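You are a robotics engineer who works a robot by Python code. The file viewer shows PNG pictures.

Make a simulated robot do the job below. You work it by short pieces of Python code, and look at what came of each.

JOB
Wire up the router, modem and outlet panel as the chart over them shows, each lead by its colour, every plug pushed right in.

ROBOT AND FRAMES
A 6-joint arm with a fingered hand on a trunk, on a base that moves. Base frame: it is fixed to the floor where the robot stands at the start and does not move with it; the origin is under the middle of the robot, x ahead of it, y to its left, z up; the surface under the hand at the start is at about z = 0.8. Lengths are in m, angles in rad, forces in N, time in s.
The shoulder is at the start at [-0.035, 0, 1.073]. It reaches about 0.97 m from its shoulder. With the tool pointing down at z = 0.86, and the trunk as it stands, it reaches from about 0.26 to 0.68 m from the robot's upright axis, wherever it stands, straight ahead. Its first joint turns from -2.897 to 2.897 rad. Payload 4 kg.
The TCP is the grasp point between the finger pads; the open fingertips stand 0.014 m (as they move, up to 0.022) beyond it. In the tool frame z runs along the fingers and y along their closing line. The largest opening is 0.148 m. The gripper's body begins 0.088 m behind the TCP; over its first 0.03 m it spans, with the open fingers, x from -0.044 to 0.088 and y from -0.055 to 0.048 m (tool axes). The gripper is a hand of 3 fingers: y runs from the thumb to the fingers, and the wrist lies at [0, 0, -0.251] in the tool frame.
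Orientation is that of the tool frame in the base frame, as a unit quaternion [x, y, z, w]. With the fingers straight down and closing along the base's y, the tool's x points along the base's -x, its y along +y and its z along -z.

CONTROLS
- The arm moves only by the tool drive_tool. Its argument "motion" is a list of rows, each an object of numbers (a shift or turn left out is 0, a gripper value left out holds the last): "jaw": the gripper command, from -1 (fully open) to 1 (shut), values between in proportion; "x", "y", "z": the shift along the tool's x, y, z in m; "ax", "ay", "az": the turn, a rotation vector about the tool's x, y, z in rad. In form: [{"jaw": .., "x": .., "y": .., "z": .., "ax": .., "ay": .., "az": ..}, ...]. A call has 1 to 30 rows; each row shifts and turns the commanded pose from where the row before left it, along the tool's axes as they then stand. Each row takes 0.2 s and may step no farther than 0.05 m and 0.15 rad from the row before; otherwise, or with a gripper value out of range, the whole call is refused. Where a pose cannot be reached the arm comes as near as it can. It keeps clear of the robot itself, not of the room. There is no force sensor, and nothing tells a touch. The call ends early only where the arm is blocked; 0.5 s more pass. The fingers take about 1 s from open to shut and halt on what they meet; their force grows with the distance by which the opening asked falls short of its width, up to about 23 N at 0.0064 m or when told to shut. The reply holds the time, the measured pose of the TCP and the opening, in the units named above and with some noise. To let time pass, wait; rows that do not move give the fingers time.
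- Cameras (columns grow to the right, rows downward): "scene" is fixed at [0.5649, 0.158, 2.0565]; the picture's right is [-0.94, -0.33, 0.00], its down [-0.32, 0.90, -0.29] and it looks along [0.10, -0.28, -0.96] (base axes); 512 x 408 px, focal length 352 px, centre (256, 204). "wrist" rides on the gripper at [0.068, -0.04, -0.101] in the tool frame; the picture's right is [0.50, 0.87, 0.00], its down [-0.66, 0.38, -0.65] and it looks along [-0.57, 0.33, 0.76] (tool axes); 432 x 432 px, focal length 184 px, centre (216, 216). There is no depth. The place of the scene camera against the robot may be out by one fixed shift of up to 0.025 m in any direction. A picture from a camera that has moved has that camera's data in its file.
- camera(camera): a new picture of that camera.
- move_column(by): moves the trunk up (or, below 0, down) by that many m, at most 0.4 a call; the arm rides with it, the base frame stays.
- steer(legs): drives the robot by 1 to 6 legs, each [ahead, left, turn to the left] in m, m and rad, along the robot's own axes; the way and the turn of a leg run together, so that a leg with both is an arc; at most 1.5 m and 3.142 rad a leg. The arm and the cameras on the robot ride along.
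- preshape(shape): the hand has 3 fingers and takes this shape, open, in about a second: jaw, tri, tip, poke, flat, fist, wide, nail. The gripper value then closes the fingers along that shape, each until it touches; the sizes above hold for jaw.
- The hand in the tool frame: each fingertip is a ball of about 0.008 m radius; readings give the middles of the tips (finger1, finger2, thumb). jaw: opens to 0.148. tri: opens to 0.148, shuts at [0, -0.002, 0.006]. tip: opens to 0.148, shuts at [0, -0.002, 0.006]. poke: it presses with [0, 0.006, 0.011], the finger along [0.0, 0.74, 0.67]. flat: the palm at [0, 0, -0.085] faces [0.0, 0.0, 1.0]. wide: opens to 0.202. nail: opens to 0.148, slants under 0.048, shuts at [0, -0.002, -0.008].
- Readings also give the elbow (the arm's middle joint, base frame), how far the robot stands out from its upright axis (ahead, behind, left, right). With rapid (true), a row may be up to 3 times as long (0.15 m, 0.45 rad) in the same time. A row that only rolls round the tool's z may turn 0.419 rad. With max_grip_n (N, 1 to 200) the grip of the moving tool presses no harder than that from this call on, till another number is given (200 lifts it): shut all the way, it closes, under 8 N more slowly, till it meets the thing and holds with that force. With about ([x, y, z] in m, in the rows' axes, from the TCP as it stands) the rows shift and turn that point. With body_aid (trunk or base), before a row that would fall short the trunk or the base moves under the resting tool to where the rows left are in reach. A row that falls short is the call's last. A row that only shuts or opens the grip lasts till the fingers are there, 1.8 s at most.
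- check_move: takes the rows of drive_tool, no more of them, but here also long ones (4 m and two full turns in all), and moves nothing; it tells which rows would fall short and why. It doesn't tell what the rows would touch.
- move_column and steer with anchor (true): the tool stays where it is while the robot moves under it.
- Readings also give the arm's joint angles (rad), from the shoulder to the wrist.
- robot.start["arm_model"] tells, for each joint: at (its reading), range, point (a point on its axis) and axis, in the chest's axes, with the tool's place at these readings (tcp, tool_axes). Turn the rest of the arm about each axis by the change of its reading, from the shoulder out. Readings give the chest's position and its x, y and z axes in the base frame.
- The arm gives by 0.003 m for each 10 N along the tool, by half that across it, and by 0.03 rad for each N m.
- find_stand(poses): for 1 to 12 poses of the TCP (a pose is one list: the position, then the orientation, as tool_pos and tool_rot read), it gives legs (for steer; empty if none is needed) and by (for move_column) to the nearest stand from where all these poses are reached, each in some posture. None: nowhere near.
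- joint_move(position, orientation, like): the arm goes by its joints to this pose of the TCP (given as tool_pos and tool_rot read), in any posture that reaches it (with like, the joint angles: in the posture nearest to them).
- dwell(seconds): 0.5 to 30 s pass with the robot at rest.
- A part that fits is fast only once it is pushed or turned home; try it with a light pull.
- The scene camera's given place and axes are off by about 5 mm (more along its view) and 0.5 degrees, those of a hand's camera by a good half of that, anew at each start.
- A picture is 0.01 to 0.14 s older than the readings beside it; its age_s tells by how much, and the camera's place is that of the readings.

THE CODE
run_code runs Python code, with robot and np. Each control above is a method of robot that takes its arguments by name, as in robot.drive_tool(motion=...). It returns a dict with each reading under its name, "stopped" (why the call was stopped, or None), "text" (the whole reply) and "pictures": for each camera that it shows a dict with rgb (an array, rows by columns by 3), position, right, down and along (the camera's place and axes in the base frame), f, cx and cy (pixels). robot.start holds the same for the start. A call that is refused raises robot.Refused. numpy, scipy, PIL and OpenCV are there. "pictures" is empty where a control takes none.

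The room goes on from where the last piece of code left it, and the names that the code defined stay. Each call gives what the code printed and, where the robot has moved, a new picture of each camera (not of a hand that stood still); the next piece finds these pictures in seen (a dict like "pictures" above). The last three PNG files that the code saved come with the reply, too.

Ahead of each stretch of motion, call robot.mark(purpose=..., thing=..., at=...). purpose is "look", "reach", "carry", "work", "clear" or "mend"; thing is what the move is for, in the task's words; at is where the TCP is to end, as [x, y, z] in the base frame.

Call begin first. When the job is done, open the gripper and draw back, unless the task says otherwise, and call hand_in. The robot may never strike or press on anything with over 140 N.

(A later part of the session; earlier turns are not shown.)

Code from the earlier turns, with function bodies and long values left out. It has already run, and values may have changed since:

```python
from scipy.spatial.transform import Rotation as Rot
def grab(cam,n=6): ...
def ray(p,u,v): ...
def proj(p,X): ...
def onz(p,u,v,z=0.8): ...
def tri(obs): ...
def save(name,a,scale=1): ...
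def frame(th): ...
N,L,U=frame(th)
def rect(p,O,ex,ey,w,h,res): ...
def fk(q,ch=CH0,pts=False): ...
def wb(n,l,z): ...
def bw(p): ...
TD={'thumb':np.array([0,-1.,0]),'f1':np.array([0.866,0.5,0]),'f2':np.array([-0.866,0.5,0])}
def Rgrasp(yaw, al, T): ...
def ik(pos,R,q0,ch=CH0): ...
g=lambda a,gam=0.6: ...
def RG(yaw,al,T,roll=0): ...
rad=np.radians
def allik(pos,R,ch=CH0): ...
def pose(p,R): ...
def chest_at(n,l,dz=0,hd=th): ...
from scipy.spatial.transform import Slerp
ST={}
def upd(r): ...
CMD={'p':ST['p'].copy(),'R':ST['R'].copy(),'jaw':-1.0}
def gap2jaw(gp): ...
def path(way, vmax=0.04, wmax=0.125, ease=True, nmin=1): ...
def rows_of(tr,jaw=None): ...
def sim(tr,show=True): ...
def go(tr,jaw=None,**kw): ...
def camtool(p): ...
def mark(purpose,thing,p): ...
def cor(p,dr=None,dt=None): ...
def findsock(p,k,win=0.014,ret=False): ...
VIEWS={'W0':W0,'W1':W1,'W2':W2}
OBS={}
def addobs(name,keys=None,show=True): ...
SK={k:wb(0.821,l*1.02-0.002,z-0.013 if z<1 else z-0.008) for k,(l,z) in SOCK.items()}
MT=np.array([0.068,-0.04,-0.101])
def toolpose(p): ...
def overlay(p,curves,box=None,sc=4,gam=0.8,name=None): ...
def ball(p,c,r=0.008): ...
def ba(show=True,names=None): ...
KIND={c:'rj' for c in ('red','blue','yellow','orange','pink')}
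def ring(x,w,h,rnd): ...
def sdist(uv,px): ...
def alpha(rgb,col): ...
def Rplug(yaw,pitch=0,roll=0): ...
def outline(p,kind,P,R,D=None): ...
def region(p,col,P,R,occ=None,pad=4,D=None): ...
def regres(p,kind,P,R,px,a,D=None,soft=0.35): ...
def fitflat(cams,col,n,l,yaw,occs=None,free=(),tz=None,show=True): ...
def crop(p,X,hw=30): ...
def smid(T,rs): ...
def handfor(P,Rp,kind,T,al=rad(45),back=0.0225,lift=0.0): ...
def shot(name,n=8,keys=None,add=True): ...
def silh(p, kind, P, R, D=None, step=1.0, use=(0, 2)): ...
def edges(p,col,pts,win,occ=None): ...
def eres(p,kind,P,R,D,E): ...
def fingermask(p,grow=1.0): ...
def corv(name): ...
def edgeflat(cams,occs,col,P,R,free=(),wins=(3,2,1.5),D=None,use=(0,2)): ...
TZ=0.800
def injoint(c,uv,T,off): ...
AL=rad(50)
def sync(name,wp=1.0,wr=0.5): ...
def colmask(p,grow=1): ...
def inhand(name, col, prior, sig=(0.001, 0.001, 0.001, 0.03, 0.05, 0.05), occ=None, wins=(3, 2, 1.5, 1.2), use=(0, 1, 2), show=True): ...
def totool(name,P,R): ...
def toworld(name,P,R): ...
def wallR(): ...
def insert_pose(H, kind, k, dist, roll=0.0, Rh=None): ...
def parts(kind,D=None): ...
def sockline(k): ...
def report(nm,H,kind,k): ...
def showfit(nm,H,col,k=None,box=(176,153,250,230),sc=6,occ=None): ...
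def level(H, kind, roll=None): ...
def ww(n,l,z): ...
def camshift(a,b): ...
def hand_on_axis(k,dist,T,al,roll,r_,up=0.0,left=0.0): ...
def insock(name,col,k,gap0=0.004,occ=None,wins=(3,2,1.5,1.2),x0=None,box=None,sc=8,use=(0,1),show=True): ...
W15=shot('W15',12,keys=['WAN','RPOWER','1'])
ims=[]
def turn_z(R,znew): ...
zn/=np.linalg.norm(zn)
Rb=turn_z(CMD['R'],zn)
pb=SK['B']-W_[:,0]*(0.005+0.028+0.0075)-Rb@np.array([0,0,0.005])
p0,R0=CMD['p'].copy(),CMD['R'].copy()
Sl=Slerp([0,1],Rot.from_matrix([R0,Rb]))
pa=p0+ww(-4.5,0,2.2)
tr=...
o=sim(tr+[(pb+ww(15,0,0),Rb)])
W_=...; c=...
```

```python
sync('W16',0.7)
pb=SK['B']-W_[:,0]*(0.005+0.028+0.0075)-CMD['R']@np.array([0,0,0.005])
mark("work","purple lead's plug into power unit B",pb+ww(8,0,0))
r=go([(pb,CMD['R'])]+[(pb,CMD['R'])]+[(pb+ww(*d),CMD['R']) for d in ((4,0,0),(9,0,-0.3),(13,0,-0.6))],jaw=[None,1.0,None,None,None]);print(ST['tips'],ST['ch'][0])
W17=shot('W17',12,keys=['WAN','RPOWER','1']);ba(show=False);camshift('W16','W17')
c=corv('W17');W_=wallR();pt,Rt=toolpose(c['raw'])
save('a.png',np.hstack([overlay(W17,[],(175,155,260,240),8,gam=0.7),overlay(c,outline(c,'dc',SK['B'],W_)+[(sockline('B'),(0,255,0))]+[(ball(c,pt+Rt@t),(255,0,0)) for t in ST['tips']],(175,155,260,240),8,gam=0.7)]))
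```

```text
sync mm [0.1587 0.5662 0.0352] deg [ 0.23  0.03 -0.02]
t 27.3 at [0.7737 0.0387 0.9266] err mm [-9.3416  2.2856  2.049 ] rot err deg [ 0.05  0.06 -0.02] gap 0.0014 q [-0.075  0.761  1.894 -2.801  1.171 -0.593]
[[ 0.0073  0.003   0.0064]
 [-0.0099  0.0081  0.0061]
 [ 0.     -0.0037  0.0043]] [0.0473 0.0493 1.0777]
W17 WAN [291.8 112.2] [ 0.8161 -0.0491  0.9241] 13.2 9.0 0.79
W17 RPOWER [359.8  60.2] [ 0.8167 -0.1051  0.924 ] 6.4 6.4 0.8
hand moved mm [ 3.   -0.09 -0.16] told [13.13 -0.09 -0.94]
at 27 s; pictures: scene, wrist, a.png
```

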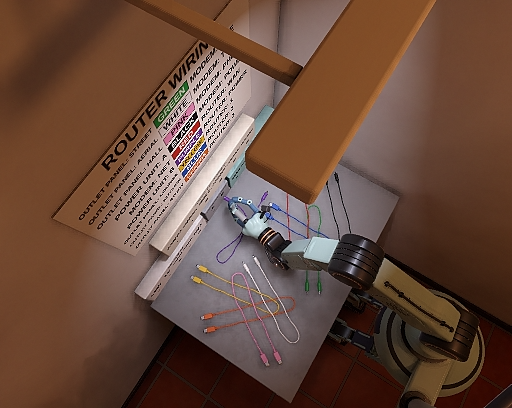

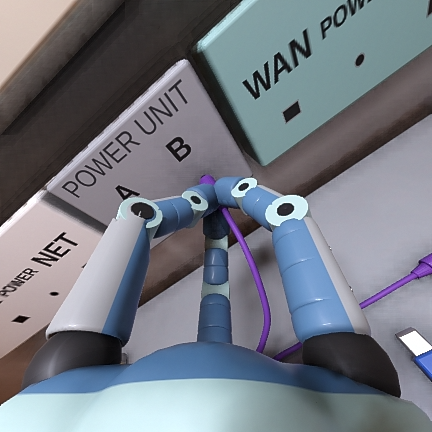

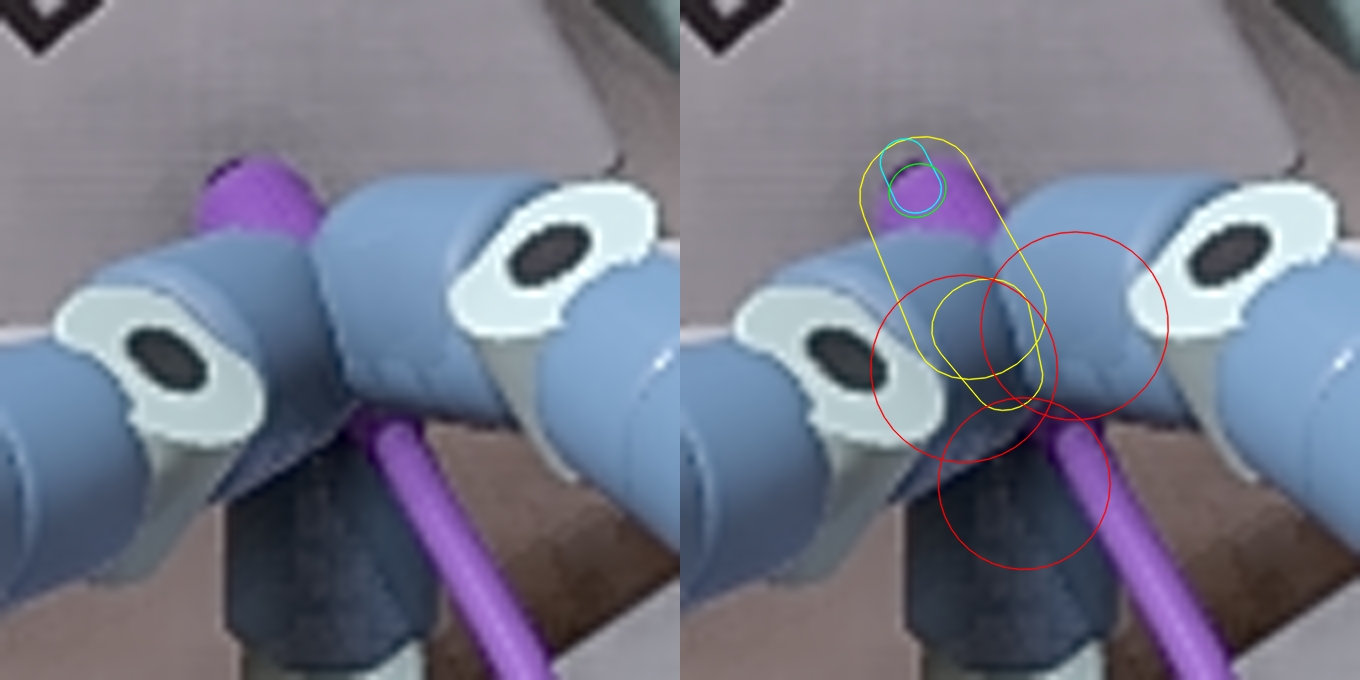

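```python
def tailoff(nm,k,uv,dist):
    # where the ray through the tail's pixel cuts the plane 'dist' before the face
    c=corv(nm);o,d=ray(c,*uv);W_=wallR();X=SK[k]-W_[:,0]*dist
    Y=o+d*((X-o)@W_[:,0])/(d@W_[:,0]);return ((Y-X)@W_*1000)[1:].round(2)
print('W16 tail',tailoff('W16','B',(175+360/8,155+422/8),0.0428),'W17 tail',tailoff('W17','B',(175+393/8,155+440/8),0.0428))
print('W12',tailoff('W12','B',(170+455/8,150+455/8),0.0428))
X,e=tri([(corv('W12'),170+455/8,150+455/8),(corv('W16'),175+360/8,155+422/8)]);print('free tail',(X-SK['B'])@W_*1000,e)
print('thumb dir',(CMD['R']@TD['thumb'])@W_)
```

```text
W16 tail [ 0.08 -3.91] W17 tail [-1.62 -5.48]
W12 [-0.38 -1.67]
free tail [-41.4588   0.3263  -4.9381] [np.float64(2.566159957678815e-05), np.float64(2.5661599576806244e-05)]
thumb dir [0.1953 0.4245 0.8841]
at 27 s; pictures: none, as the robot has not moved
```

```python
p0=CMD['p'].copy()
r=go([(p0+ww(*d),CMD['R']) for d in ((0,0.6,2.2),(0,1.2,4.2),(0,1.6,5.8),(0,2.0,7.2))]);print(ST['tips'],ST['ch'][0])
W18=shot('W18',12,keys=['WAN','RPOWER','1']);ba(show=False);camshift('W17','W18')
c=corv('W18');W_=wallR();pt,Rt=toolpose(c['raw'])
save('a.png',np.hstack([overlay(W18,[],(175,155,260,240),8,gam=0.7),overlay(c,outline(c,'dc',SK['B'],W_)+[(sockline('B'),(0,255,0))],(175,155,260,240),8,gam=0.7)]))
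```

```text
t 28.4 at [0.7779 0.0395 0.9301] err mm [-5.0867  1.0507 -1.651 ] rot err deg [-0.02  0.33 -0.14] gap 0.0006 q [-0.079  0.749  1.89  -2.796  1.154 -0.602]
[[ 0.0091  0.0022  0.0064]
 [-0.0089  0.0081  0.0052]
 [-0.0004 -0.0043  0.0046]] [0.0498 0.0504 1.0783]
W18 WAN [298.9 117.4] [ 0.8162 -0.0494  0.925 ] 13.0 9.2 0.79
W18 RPOWER [367.7  65.7] [ 0.8168 -0.1053  0.925 ] 6.4 6.4 0.79
hand moved mm [4.21 1.78 4.85] told [-0.   2.   7.2]
at 28 s; pictures: scene, wrist, a.png
```

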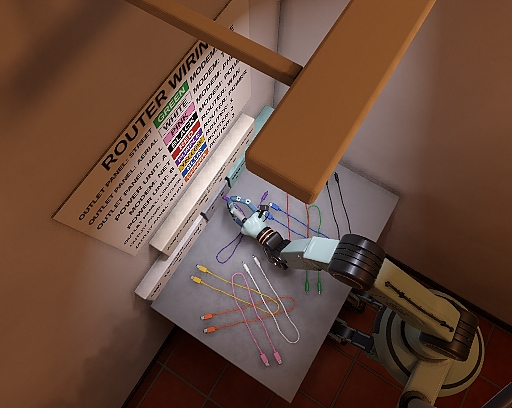

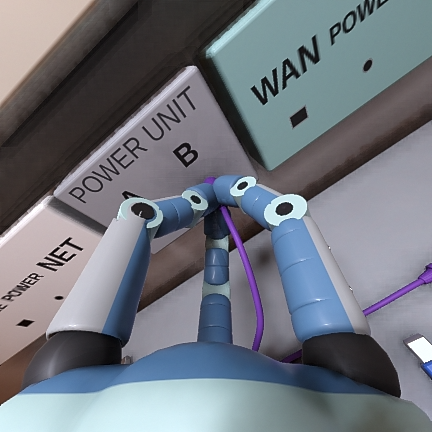

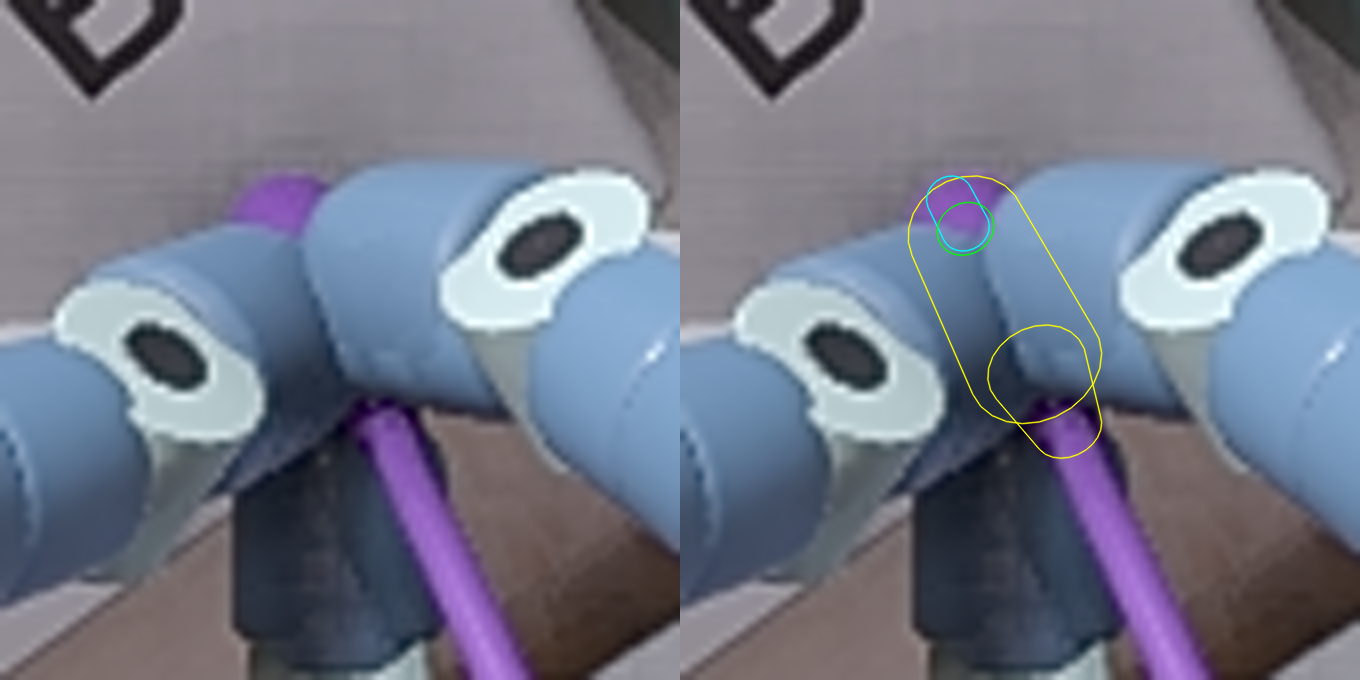

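```python
p0=CMD['p'].copy();mark("work","light pull on purple lead's plug in power unit B",p0+ww(-8,0,-1))
r=go([(p0+ww(*d),CMD['R']) for d in ((-5,0,-0.7),(-7.5,0,-0.7))]);print(ST['tips'],ST['ch'][0])
W19=shot('W19',12,keys=['WAN','RPOWER','1']);ba(show=False);camshift('W18','W19')
c=corv('W19');W_=wallR()
save('a.png',np.hstack([overlay(W19,[],(185,160,250,225),8,gam=0.7),overlay(c,outline(c,'dc',SK['B'],W_)+[(sockline('B'),(0,255,0))],(185,160,250,225),8,gam=0.7)]))
```

```text
t 29.1 at [0.7762 0.0391 0.9307] err mm [ 0.6584  0.7187 -0.351 ] rot err deg [ 0.23 -0.01 -0.07] gap 0.0 q [-0.079  0.745  1.901 -2.798  1.168 -0.597]
[[ 0.0073  0.0015  0.0062]
 [-0.0104  0.0066  0.0065]
 [-0.0004 -0.0043  0.0046]] [0.0512 0.0491 1.0777]
W19 WAN [297.3 118.5] [ 0.8162 -0.0507  0.923 ] 13.4 9.4 0.78
W19 RPOWER [365.1  67.5] [ 0.8167 -0.1075  0.923 ] 6.4 6.6 0.8
hand moved mm [-1.64 -0.45  0.71] told [-7.5 -0.  -0.7]
at 29 s; pictures: scene, wrist, a.png
```

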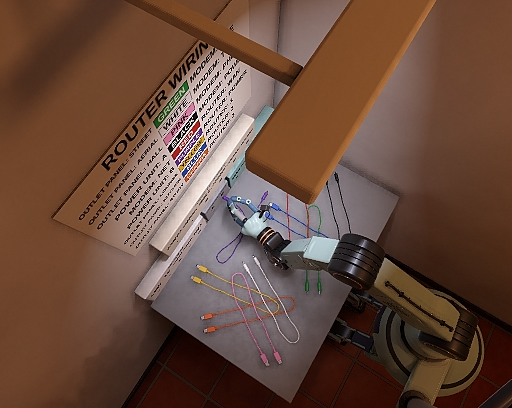

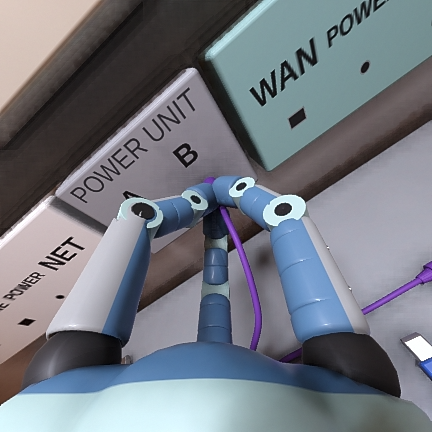

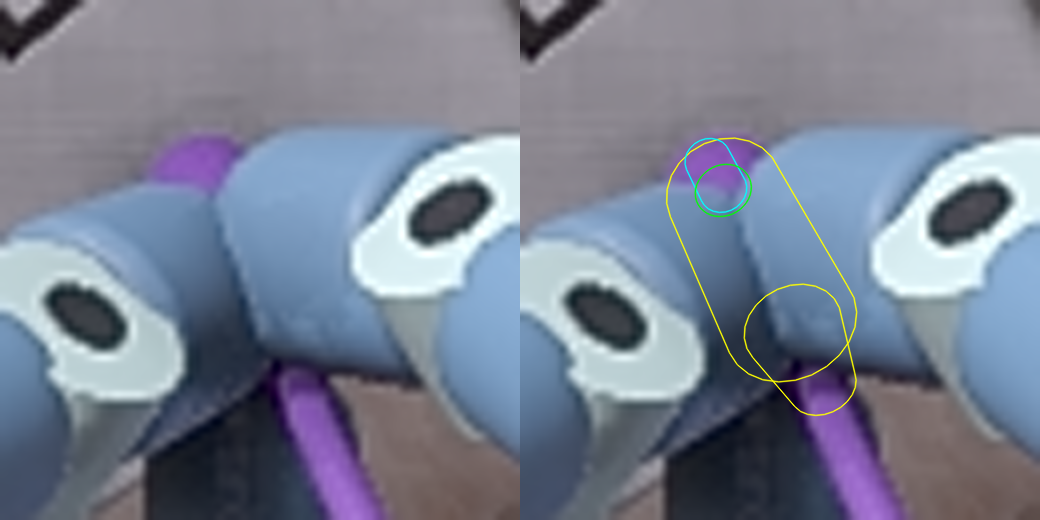

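```python
def locate(names,col,n,l,yaw,show=True,**kw):
    cs=[corv(v) for v in names];os=[colmask(c,2) if col!='blue' else fingermask(c) for c in cs]
    P,R,D=fitflat(cs,col,n,l,rad(yaw),os,show=False)
    P,R,D=edgeflat(cs,os,col,P,R,use=(0,1,2),**kw)
    if show: save('a.png',np.hstack([overlay(c,outline(c,KIND[col],P,R),crop(c,P-R[:,0]*0.012,36),6) for c in cs]))
    return P,R
PL=locate(['W13'],'purple',0.718,-0.0914,-87)
locate(['W7'],'purple',0.718,-0.0914,-87,show=False)
def grasp_pose(P,Rp,kind,T,gap,al=AL,back=0.0245,h=0.0083):
    # low tips beside the plug, 'back' behind its front, their middles h over the table, at this opening
    d=Rp[:,0];Rh=RG(np.arctan2(d@L,d@N),al,T);S=P-d*back;S[2]=TZ+h
    return S-Rh@smid(T,(gap+0.0157)/2),Rh
sync('W19',0.5)
pg,Rg=grasp_pose(*PL,'dc','thumb',0.030,back=0.0255)
p0,R0=CMD['p'].copy(),CMD['R'].copy();Sl=Slerp([0,1],Rot.from_matrix([R0,Rg]))
tr=[(p0,R0)]+path([(p0+ww(-25,0,14),Sl(0.08).as_matrix()),(wb(0.715,-0.025,0.935),Sl(0.62).as_matrix()),(pg+wb(0,-0.004,0.05),Rg),(pg+wb(0,0,0.022),Rg)])
sim(tr);print(robot.check_move(motion=rows_of(tr))['text'])
```

```text
purple front [ 0.7183 -0.0914  0.8064] yaw -87.2 table 0.8 {} rms px 0.15 [133]
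purple front [ 0.7183 -0.0915  0.8064] yaw -87.2 table 0.8 {} rms px 0.13 [123]
sync mm [-0.1222 -0.081  -0.3063] deg [ 0.15 -0.01 -0.03]
[[-0.08  0.75  1.9  -2.8   1.17 -0.59  0.    0.78  0.04  0.93  0.53  0.1   0.96]
 [-0.11  0.71  1.95 -2.71  1.18 -0.59  0.    0.76  0.04  0.94  0.52  0.11  0.97]
 [-0.15  0.68  1.97 -2.56  1.18 -0.59  0.    0.75  0.04  0.94  0.51  0.13  0.98]
 [-0.18  0.67  1.96 -2.41  1.17 -0.59  0.    0.74  0.03  0.94  0.52  0.15  0.98]
 [-0.21  0.66  1.94 -2.27  1.15 -0.6   0.    0.73  0.02  0.94  0.52  0.16  0.99]
 [-0.22  0.66  1.9  -2.14  1.13 -0.62  0.    0.72  0.01  0.94  0.53  0.17  1.  ]
 [-0.23  0.66  1.86 -2.01  1.11 -0.65  0.    0.72  0.    0.94  0.54  0.17  1.01]
 [-0.22  0.66  1.8  -1.87  1.09 -0.68  0.    0.72 -0.01  0.94  0.56  0.17  1.02]
 [-0.22  0.67  1.74 -1.74  1.08 -0.73  0.    0.72 -0.02  0.94  0.58  0.17  1.02]
 [-0.21  0.68  1.67 -1.61  1.08 -0.78  0.    0.72 -0.02  0.94  0.6   0.17  1.03]
 [-0.19  0.7   1.59 -1.48  1.09 -0.83  0.    0.71 -0.03  0.93  0.62  0.17  1.04]
 [-0.17  0.73  1.5  -1.36  1.1  -0.88  0.    0.72 -0.05  0.92  0.64  0.16  1.05]
 [-0.14  0.78  1.41 -1.24  1.12 -0.92  0.    0.72 -0.06  0.91  0.66  0.15  1.05]
 [-0.12  0.83  1.31 -1.12  1.14 -0.96  0.    0.72 -0.07  0.89  0.68  0.13  1.04]
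 [-0.1   0.89  1.19 -1.01  1.18 -0.99  0.    0.72 -0.07  0.88  0.7   0.12  1.03]
 [-0.09  0.94  1.16 -0.99  1.19 -0.98  0.    0.72 -0.07  0.86  0.71  0.12  1.02]
 [-0.1   0.96  1.15 -0.99  1.18 -0.96  0.    0.72 -0.07  0.84  0.71  0.12  1.  ]]
every row is in reach
fingertips at the last pose, as now bent (base frame): [[0.676, -0.229, 0.839], [0.694, -0.228, 0.834], [0.683, -0.233, 0.843]]
at 29 s; pictures: scene, wrist, a.png
```

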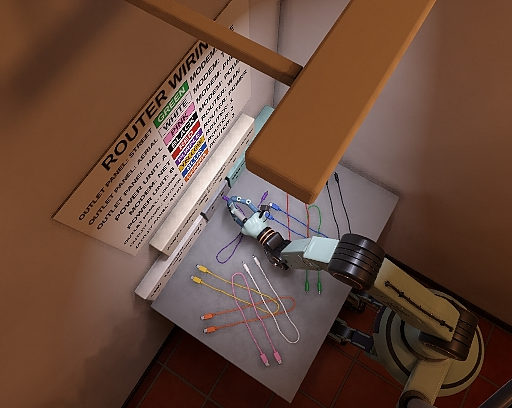

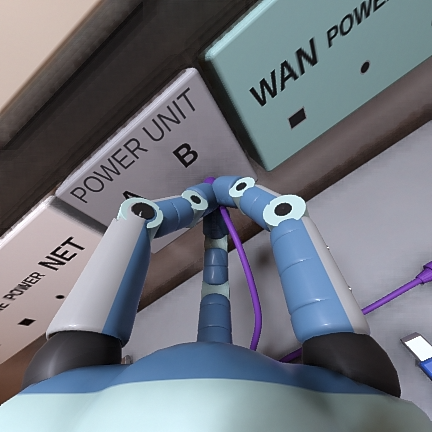

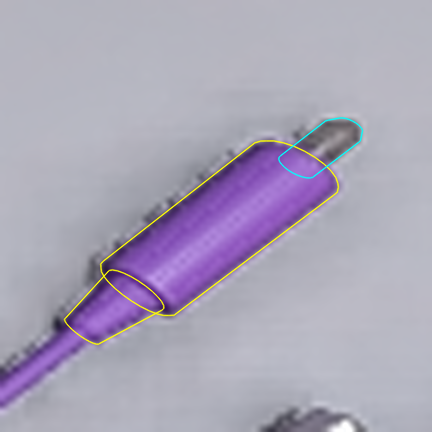

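```python
def hover_of(pg,Rg,up=0.032):
    cam=Rg@MT;cam[2]=0;return pg+U*up+cam/np.linalg.norm(cam)*up*0.45
ph=hover_of(pg,Rg)
tr=[(p0,R0)]+path([(p0+ww(-24,0,20),Sl(0.1).as_matrix()),(wb(0.712,-0.025,0.95),Sl(0.62).as_matrix()),(ph+wb(0,0,0.025),Rg),(ph,Rg)],wmax=0.135)
mark("reach","purple lead's second plug",pg)
r=go(tr,jaw=gap2jaw(0.030))
shot('W20');sync('W20',0.8)
PL=locate(['W20'],'purple',0.718,-0.0914,-87)
```

```text
t 33.4 at [ 0.7057 -0.0601  0.8519] err mm [ 0.4091  0.5893 -0.8802] rot err deg [-0.22 -0.22 -0.03] gap 0.0306 q [-0.115  0.915  1.215 -1.002  1.185 -0.929]
W20 RPOWER [ 55.5 260. ] [ 0.8168 -0.1063  0.9261] 6.2 3.8 0.82
W20 1 [ 44.5 209.1] [ 0.8173 -0.1618  0.9244] 13.0 9.4 0.79
W20 2 [ 33.5 168.8] [ 0.8178 -0.2179  0.9244] 13.0 9.2 0.76
W20 3 [ 24.7 135.9] [ 0.8183 -0.2739  0.9243] 13.0 9.4 0.74
sync mm [-0.069   1.2648 -0.0359] deg [-0.22 -0.28 -0.03]
purple front [ 0.7181 -0.0911  0.8064] yaw -86.7 table 0.8 {} rms px 0.22 [83]
at 33 s; pictures: scene, wrist, a.png
```

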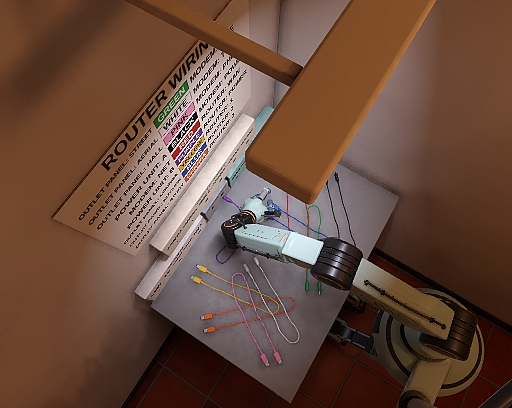

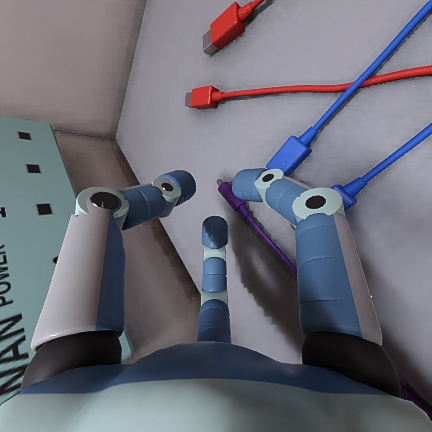

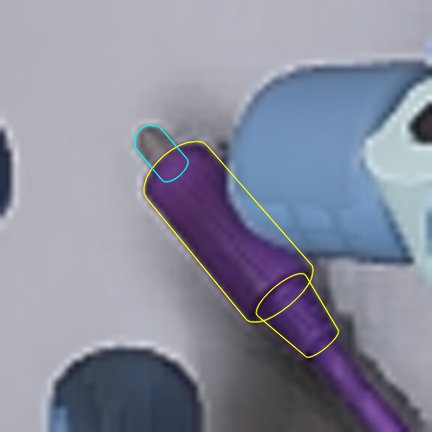

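```python
OBS.pop(('W20','RPOWER'),None)
locate(['W20'],'blue',0.6728,-0.0613,0,show=False)
pg,Rg=grasp_pose(*PL,'dc','thumb',0.0225,back=0.0348,h=0.0085)
pg=pg+wb(0.001,0,0)
mark("reach","purple lead's second plug",pg)
tr=[(pg+wb(-0.003,0,0.02),Rg),(pg+wb(0,0,0.008),Rg),(pg,Rg)]
r=go(tr,jaw=gap2jaw(0.0225));print(ST['tips'])
shot('W21',keys=['1','2','3']);c=corv('W21');pt,Rt=toolpose(c['raw'])
P4,R4,_=edgeflat([c],[colmask(c,2)],'purple',*PL,use=(0,1,2))
print('tips in plug frame',((pt+ST['tips']@Rt.T-P4)@R4*1000).round(1).tolist())
overlay(c,outline(c,'dc',P4,R4)+[(ball(c,pt+Rt@t),(255,0,0)) for t in ST['tips']],(160,130,330,250),6,name='a.png')
```

```text
blue front [ 0.6737 -0.0619  0.8063] yaw 0.7 table 0.8 {} rms px 0.26 [126]
t 34.4 at [ 0.7167 -0.0586  0.8209] err mm [-0.5914 -0.4913  1.3561] rot err deg [ 0.26  0.05 -0.11] gap 0.0235 q [-0.112  1.002  1.126 -0.997  1.175 -0.944]
[[ 0.0161  0.0078  0.0051]
 [-0.0169  0.0103  0.0064]
 [ 0.0005 -0.0188  0.0063]]
purple front [ 0.7178 -0.0898  0.8064] yaw -86.7 table 0.8 {} rms px 0.25 [101]
tips in plug frame [[-33.2, -14.4, 4.4], [-33.8, 18.6, 1.7], [-15.1, 1.2, 24.0]]
at 34 s; pictures: scene, wrist, a.png
```

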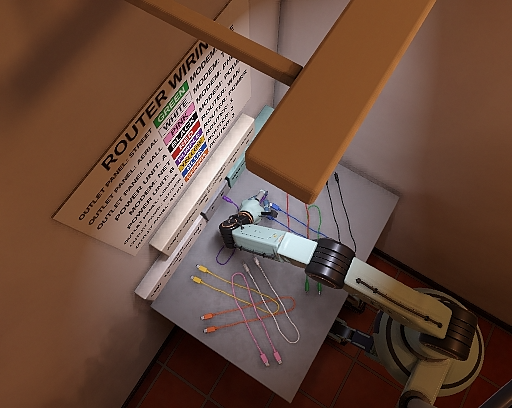

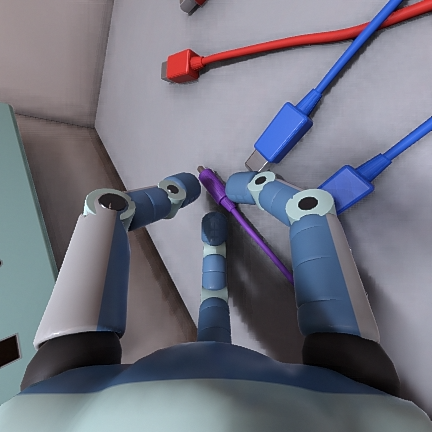

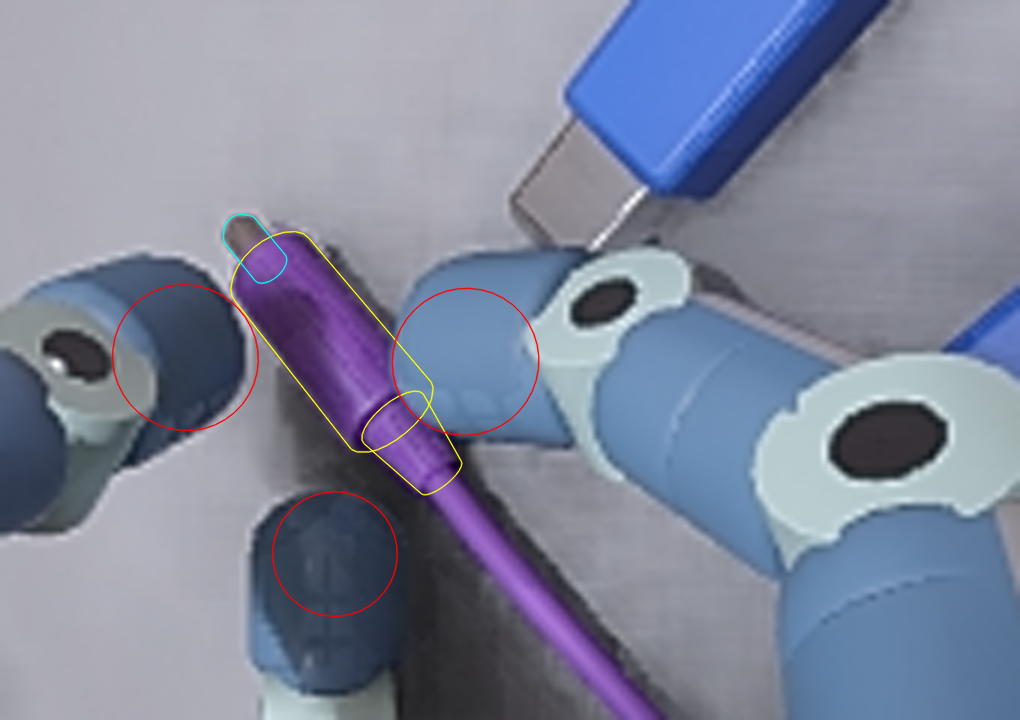

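```python
p1=CMD['p']+R4@np.array([-0.001,-0.0012,-0.0038])
r=go([(p1,CMD['R'])]*2,jaw=gap2jaw(0.002));print(ST['tips'])
shot('W22',keys=['1','2','3']);c=corv('W22');pt,Rt=toolpose(c['raw'])
H5=inhand('W22','purple',totool('W22',P4,R4),sig=(0.002,0.002,0.0005,0.01,0.02,0.1),occ=colmask(c,1))
P,R=toworld('W22',*H5);print('tips in plug frame',((pt+ST['tips']@Rt.T-P)@R*1000).round(1).tolist())
save('a.png',np.hstack([overlay(c,[],(180,155,255,235),8),showfit('W22',H5,'purple',None,(180,155,255,235),8)]))
```

```text
t 35.3 at [ 0.717  -0.0564  0.8174] err mm [0.975  0.8048 1.6561] rot err deg [ 0.27 -0.06 -0.06] gap 0.0025 q [-0.113  1.007  1.129 -0.998  1.173 -0.935]
[[ 0.0094  0.0046  0.007 ]
 [-0.0105  0.0057  0.0055]
 [-0.0001 -0.0073  0.0058]]
in hand: shift mm [2.   1.77 0.19] roll,pitchdown,yaw deg [-0.  -0.3  1.1] n 65 rms px 0.24
tips in plug frame [[-33.0, -9.8, 2.8], [-34.5, 10.1, 2.9], [-26.1, -0.4, 12.6]]
at 35 s; pictures: scene, wrist, a.png
```

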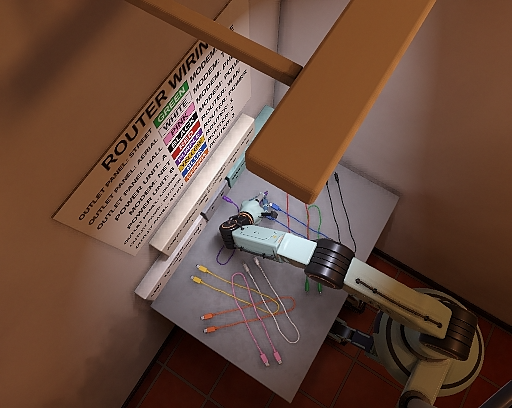

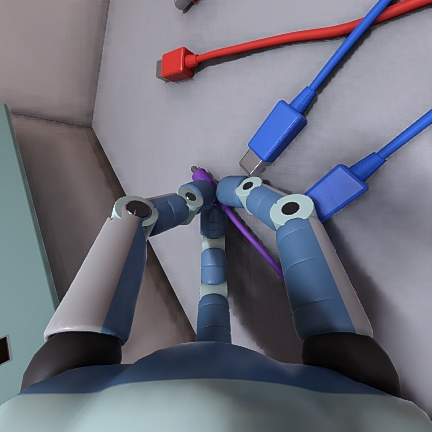

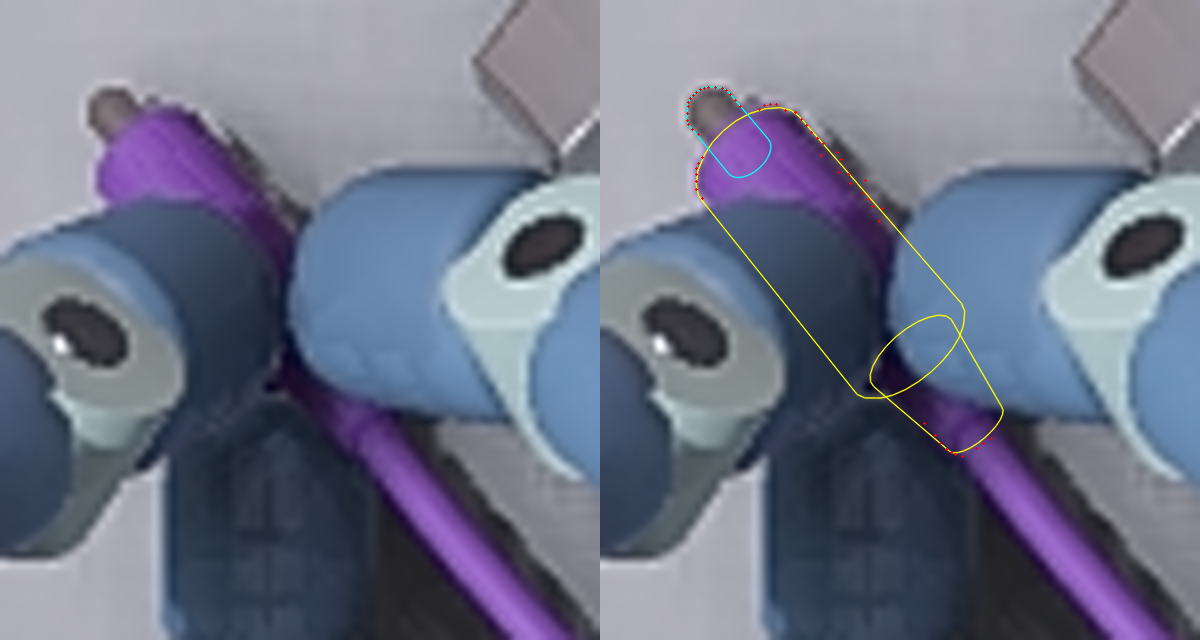

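```python
r=go([(CMD['p'],CMD['R'])],jaw=1.0);print(ST['tips'])
shot('W23',keys=['1','2','3']);c=corv('W23');pt,Rt=toolpose(c['raw'])
H5=inhand('W23','purple',H5,sig=(0.002,0.002,0.0005,0.01,0.02,0.1),occ=colmask(c,1))
P,R=toworld('W23',*H5);print('tips in plug frame',((pt+ST['tips']@Rt.T-P)@R*1000).round(1).tolist())
save('a.png',np.hstack([overlay(c,[],(180,155,255,235),8),showfit('W23',H5,'purple',None,(180,155,255,235),8)]))
```

```text
t 35.7 at [ 0.717  -0.0564  0.8172] err mm [0.975  0.8048 1.4561] rot err deg [ 0.01 -0.04  0.04] gap 0.0032 q [-0.113  1.007  1.129 -1.     1.173 -0.934]
[[ 0.0092  0.0047  0.0061]
 [-0.0104  0.0046  0.0054]
 [ 0.0004 -0.0071  0.0036]]
in hand: shift mm [ 0.6   0.31 -0.19] roll,pitchdown,yaw deg [-0.   0.7  1. ] n 60 rms px 0.2
tips in plug frame [[-34.6, -9.6, 3.3], [-34.3, 10.0, 3.8], [-28.6, -1.1, 14.0]]
at 36 s; pictures: scene, wrist, a.png
```

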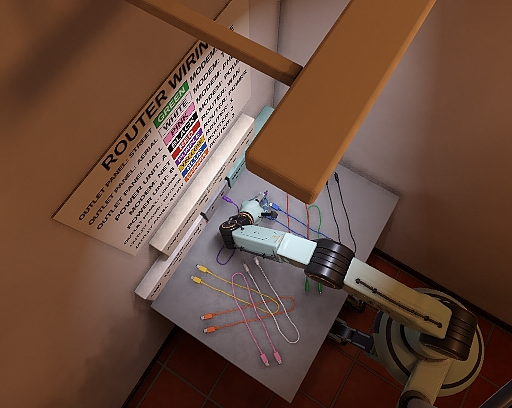

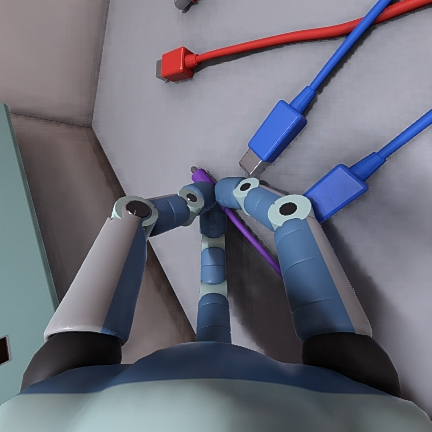

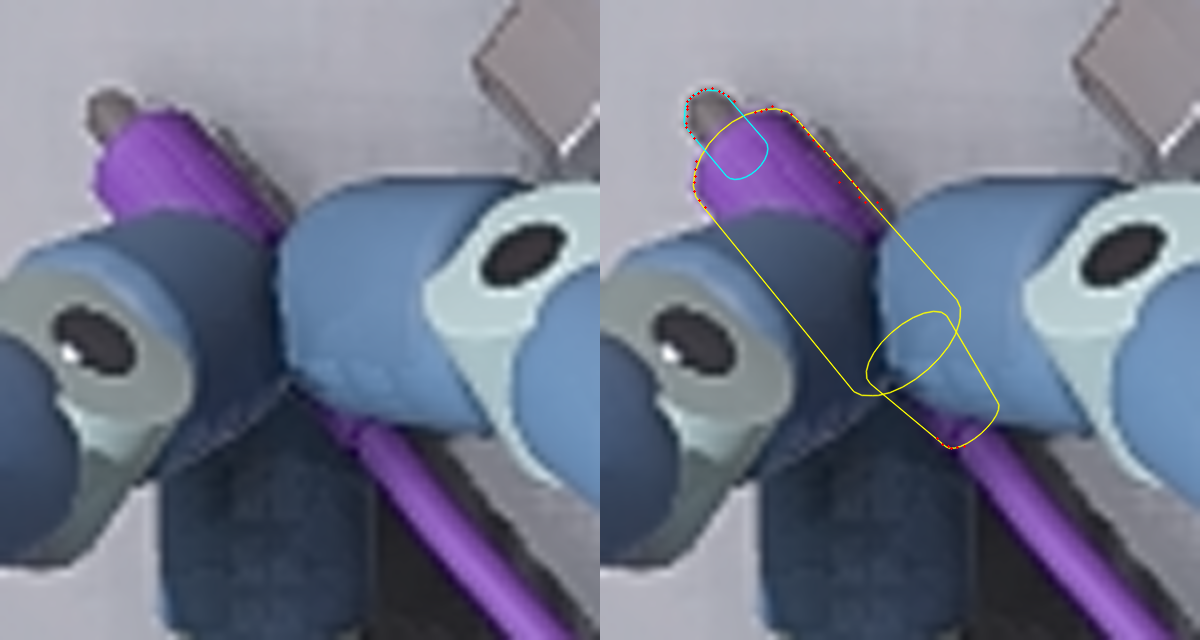

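```python
mark("carry","purple lead's second plug to router POWER",wb(0.77,-0.106,0.93))
p0=CMD['p'].copy()
tr=[(p0+wb(*d),CMD['R']) for d in ((0,0,0.007),(0,-0.001,0.018),(0,-0.004,0.032),(0,-0.007,0.040))]
r=go(tr);print(ST['tips'])
shot('W24',keys=['1','2','3']);c=corv('W24');pt,Rt=toolpose(c['raw'])
H6=inhand('W24','purple',H5,sig=(0.0007,0.0007,0.0007,0.01,0.08,0.08),occ=colmask(c,1))
save('a.png',np.hstack([overlay(c,[],(180,155,255,235),8),showfit('W24',H6,'purple',None,(180,155,255,235),8)]))
```

```text
t 37.0 at [ 0.717  -0.0633  0.8555] err mm [ 1.031   0.8416 -0.2439] rot err deg [ 0.01 -0.04  0.04] gap 0.0016 q [-0.105  0.93   1.164 -0.988  1.189 -0.976]
[[ 0.0069  0.0015  0.0052]
 [-0.0072  0.0028  0.0047]
 [-0.0002 -0.0043  0.0035]]
W24 1 [ 48.  203.3] [ 0.8173 -0.1625  0.9243] 13.2 9.2 0.79
W24 2 [ 35.6 161.5] [ 0.8178 -0.2187  0.9243] 13.0 9.4 0.76
W24 3 [ 25.5 127.6] [ 0.8183 -0.2749  0.9244] 13.2 9.4 0.73
in hand: shift mm [ 1.36 -0.2   0.79] roll,pitchdown,yaw deg [-0.  -3.1 -0.4] n 58 rms px 0.12
at 37 s; pictures: scene, wrist, a.png
```

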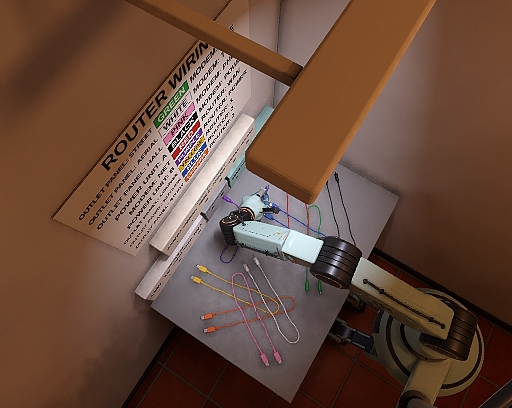

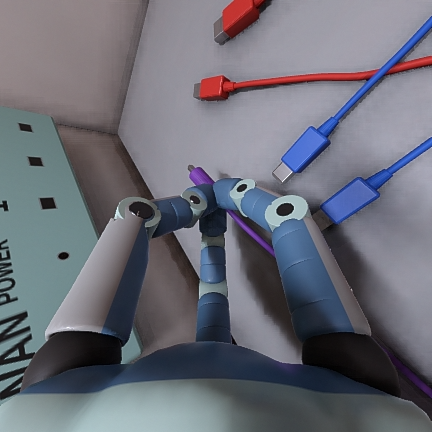

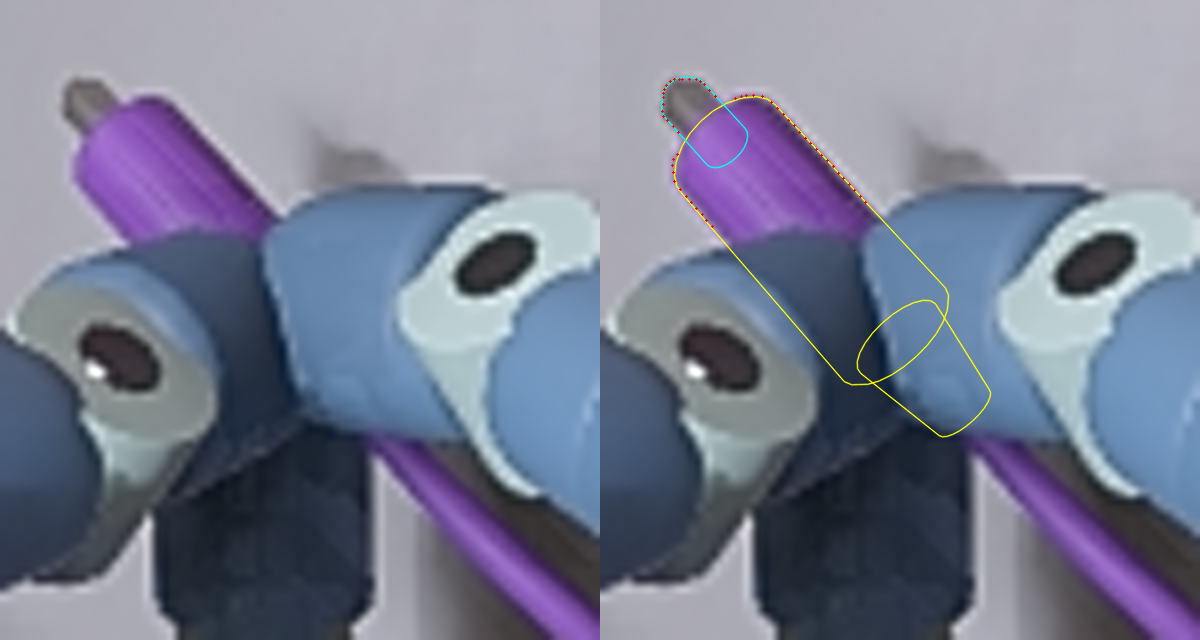

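```python
for sig in ((0.004,0.002,0.004,0.01,0.3,0.2),(0.003,0.001,0.002,0.01,0.2,0.1)):
    H=inhand('W24','purple',H6,sig=sig,occ=colmask(c,1),wins=(1.2,1.2))
    P,R=toworld('W24',*H);print(bw(P),bw(R[:,0]),'tips in plug frame',((pt+ST['tips']@Rt.T-P)@R*1000).round(1).tolist())
for nm,Hh in (('W22',H5),('W23',H5)):
    H=inhand(nm,'purple',Hh,sig=(0.004,0.002,0.004,0.01,0.3,0.2),occ=colmask(VIEWS[nm],1),wins=(1.2,1.2),use=(0,2))
S24=grab('scene',10);save('b.png',S24['rgb'][175:235,230:290],10)
save('a.png',np.hstack([g(VIEWS[v]['rgb'],0.7)[150:290,175:300] for v in ('W23','W24')]),5)
```

```text
in hand: shift mm [ 1.29  0.43 -0.8 ] roll,pitchdown,yaw deg [-0.   1.5  1.1] n 56 rms px 0.08
[ 0.7212 -0.1025  0.8454] [ 0.1058 -0.9942  0.0211] tips in plug frame [[-35.8, -7.4, 6.7], [-36.3, 6.7, 6.1], [-32.8, -0.4, 12.2]]
in hand: shift mm [ 1.    0.22 -0.44] roll,pitchdown,yaw deg [-0.   1.6  1.1] n 56 rms px 0.08
[ 0.7209 -0.1022  0.8458] [ 0.1057 -0.9942  0.0193] tips in plug frame [[-35.5, -7.2, 6.3], [-36.0, 6.9, 5.7], [-32.6, -0.3, 11.8]]
in hand: shift mm [ 0.42  0.44 -0.13] roll,pitchdown,yaw deg [-0.   1.2 -1.4] n 50 rms px 0.2
in hand: shift mm [ 0.52  0.62 -0.18] roll,pitchdown,yaw deg [-0.   1.1 -0.8] n 49 rms px 0.14
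at 37 s; pictures: b.png, a.png
```

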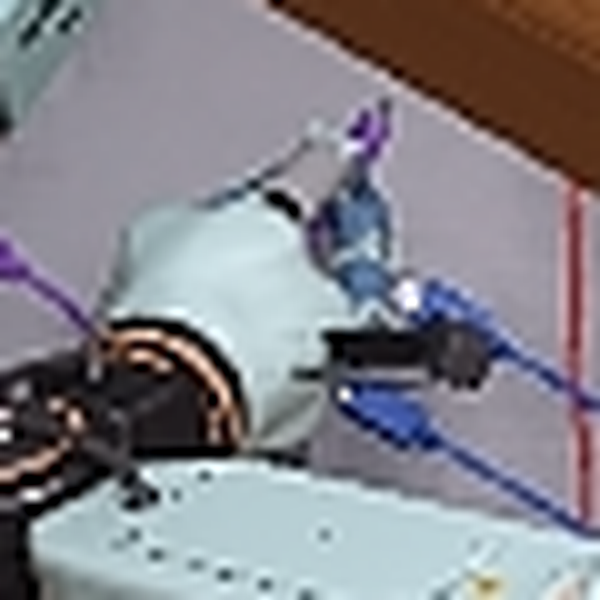

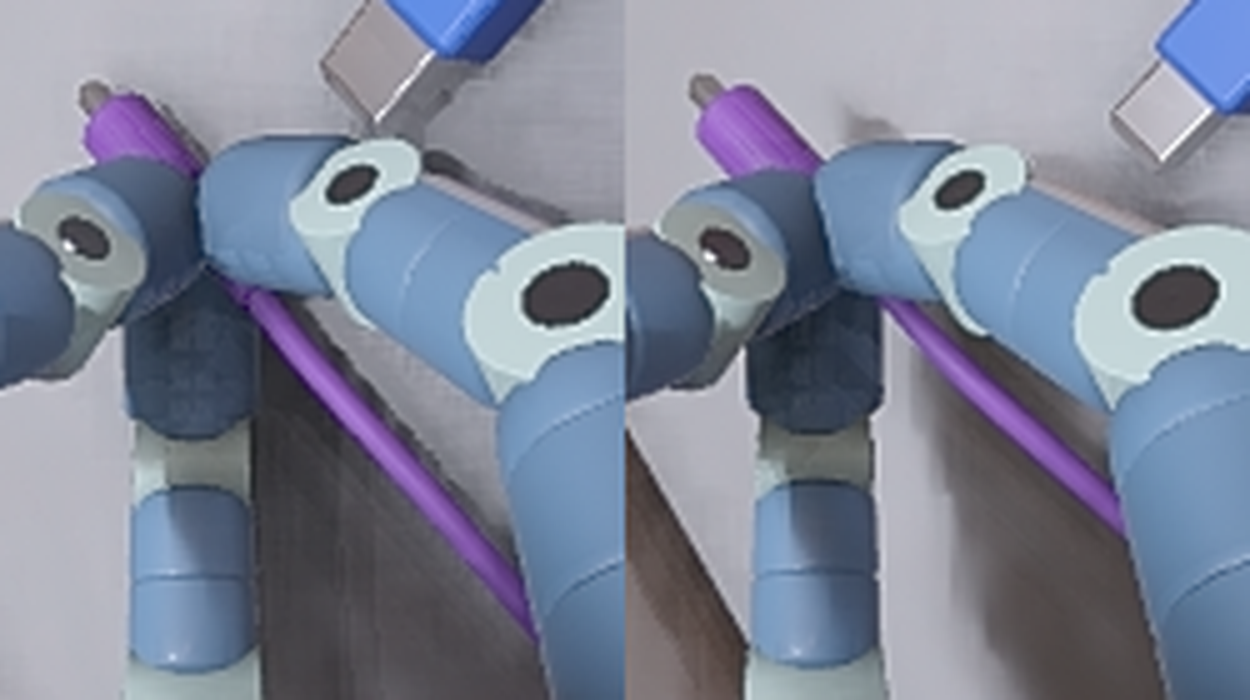

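```python
H6=inhand('W24','purple',H6,sig=(0.003,0.001,0.002,0.01,0.1,0.1),occ=colmask(c,1),wins=(1.2,1.2))
ba(show=False);sync('W24',0.7)
for ro in (-35,-45,-55):
    pi_,Ri=insert_pose(H6,'dc','RPOWER',0.012,rad(ro));print(ro,[q.round(2) for q in allik(pi_,Ri,ST['ch'])])
pi_,Ri=insert_pose(H6,'dc','RPOWER',0.012,rad(-45))
mid=Slerp([0,1],Rot.from_matrix([CMD['R'],Ri]))(0.5).as_matrix()
tr=path([(wb(0.725,-0.085,0.905),mid),(pi_,Ri)]);sim(tr);print(robot.check_move(motion=rows_of(tr))['text'])
```

```text
in hand: shift mm [ 1.01  0.24 -0.47] roll,pitchdown,yaw deg [-0.   1.5  1.1] n 56 rms px 0.08
sync mm [0.9572 0.301  0.051 ] deg [ 0.09 -0.02 -0.04]
-35 [array([ 0.12,  0.56,  0.  ,  1.81, -2.44,  0.49, -1.16]), array([ 0.12,  0.56,  0.  ,  1.81,  0.7 , -0.49,  1.99])]
-45 [array([ 0.07,  0.6 ,  0.  ,  1.82, -2.36,  0.66, -1.32]), array([ 0.07,  0.6 ,  0.  ,  1.82,  0.78, -0.66,  1.82])]
-55 [array([ 0.04,  0.65,  0.  ,  1.82, -2.33,  0.82, -1.44]), array([ 0.04,  0.65,  0.  ,  1.82,  0.81, -0.82,  1.7 ])]
[[-0.11  0.91  1.2  -1.03  1.17 -1.    0.    0.72 -0.07  0.86  0.7   0.13  1.02]
 [-0.11  0.88  1.27 -1.12  1.14 -1.03  0.    0.72 -0.07  0.87  0.69  0.13  1.02]
 [-0.11  0.85  1.34 -1.2   1.1  -1.06  0.    0.72 -0.07  0.88  0.67  0.13  1.02]
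 [-0.11  0.82  1.41 -1.29  1.07 -1.09  0.    0.72 -0.08  0.88  0.66  0.13  1.02]
 [-0.11  0.79  1.48 -1.38  1.03 -1.12  0.    0.72 -0.08  0.89  0.65  0.12  1.02]
 [-0.1   0.76  1.54 -1.48  1.   -1.14  0.    0.72 -0.08  0.9   0.63  0.12  1.02]
 [-0.09  0.73  1.6  -1.58  0.96 -1.16  0.    0.72 -0.08  0.9   0.62  0.11  1.02]
 [-0.08  0.7   1.66 -1.69  0.93 -1.18  0.    0.73 -0.09  0.91  0.61  0.1   1.02]
 [-0.06  0.68  1.71 -1.79  0.89 -1.2   0.    0.73 -0.09  0.91  0.6   0.09  1.02]
 [-0.04  0.66  1.75 -1.9   0.85 -1.23  0.    0.73 -0.09  0.92  0.59  0.08  1.03]
 [-0.01  0.64  1.78 -2.01  0.81 -1.25  0.    0.74 -0.09  0.92  0.58  0.07  1.03]
 [ 0.01  0.62  1.8  -2.13  0.76 -1.28  0.    0.75 -0.1   0.93  0.57  0.05  1.03]
 [ 0.04  0.61  1.81 -2.24  0.71 -1.3   0.    0.75 -0.1   0.93  0.57  0.04  1.04]
 [ 0.06  0.6   1.82 -2.33  0.67 -1.31  0.    0.76 -0.1   0.93  0.57  0.03  1.04]
 [ 0.07  0.6   1.82 -2.36  0.66 -1.32  0.    0.76 -0.1   0.93  0.57  0.02  1.04]]
every row is in reach
fingertips at the last pose, as now bent (base frame): [[0.717, -0.274, 0.934], [0.719, -0.265, 0.923], [0.722, -0.267, 0.933]]
at 37 s; pictures: scene, wrist
```

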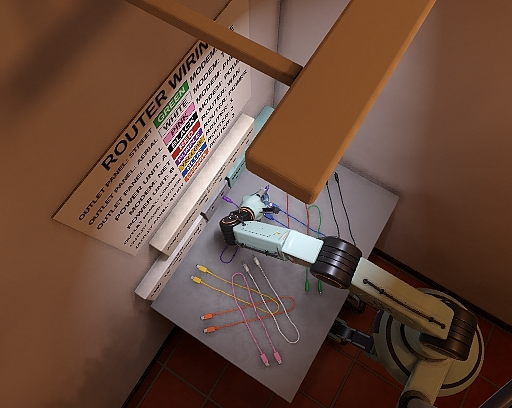

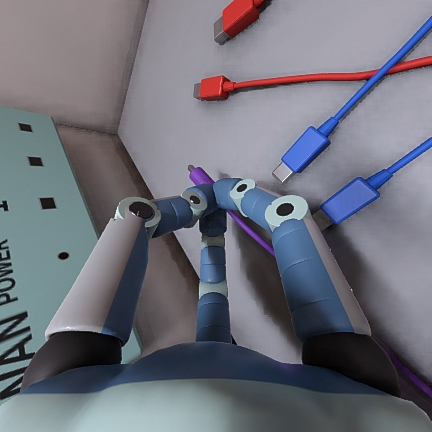

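```python
pi_,Ri=insert_pose(H6,'dc','RPOWER',0.012,rad(-35))
mid=Slerp([0,1],Rot.from_matrix([CMD['R'],Ri]))(0.5).as_matrix()
tr=path([(wb(0.725,-0.085,0.905),mid),(pi_,Ri)],wmax=0.135)
mark("carry","purple lead's second plug to router POWER",pi_)
r=go(tr);print(ST['tips'])
shot('W25',12);ba(show=False);c=corv('W25')
H7=inhand('W25','purple',H6,sig=(0.002,0.001,0.0015,0.01,0.08,0.08),occ=colmask(c,1));report('W25',H7,'dc','RPOWER')
save('a.png',np.hstack([overlay(c,[],(170,145,255,230),7),showfit('W25',H7,'purple','RPOWER',(170,145,255,230),7)]))
```

```text
t 40.3 at [ 0.7573 -0.1003  0.9358] err mm [-0.6614 -0.1071  2.4496] rot err deg [ 0.05  0.11 -0.02] gap 0.0004 q [ 0.119  0.555  1.815 -2.438  0.487 -1.159]
[[ 0.0077  0.0013  0.0053]
 [-0.008   0.0037  0.0051]
 [ 0.0004 -0.0018  0.0035]]
W25 A [ 11.1 307.2] [0.8149 0.0866 0.9267] 5.6 5.8 0.72
W25 RPOWER [181.3 159.1] [ 0.8167 -0.1068  0.9261] 6.4 6.2 0.79
W25 1 [231.2 115.7] [ 0.8173 -0.1621  0.9259] 13.0 9.0 0.77
W25 2 [281.9  71.5] [ 0.8178 -0.2176  0.9257] 13.0 9.4 0.76
W25 3 [333.3  26.9] [ 0.8183 -0.2731  0.9255] 13.4 9.4 0.7
in hand: shift mm [0.35 0.49 0.58] roll,pitchdown,yaw deg [ 0.  -1.   2.3] n 36 rms px 0.2
W25 tip-socket mm (in,left,up) [-12.82   0.76   1.47] yaw,pitch up,roll deg [  2.4  -0.5 -35. ]
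at 40 s; pictures: scene, wrist, a.png
```

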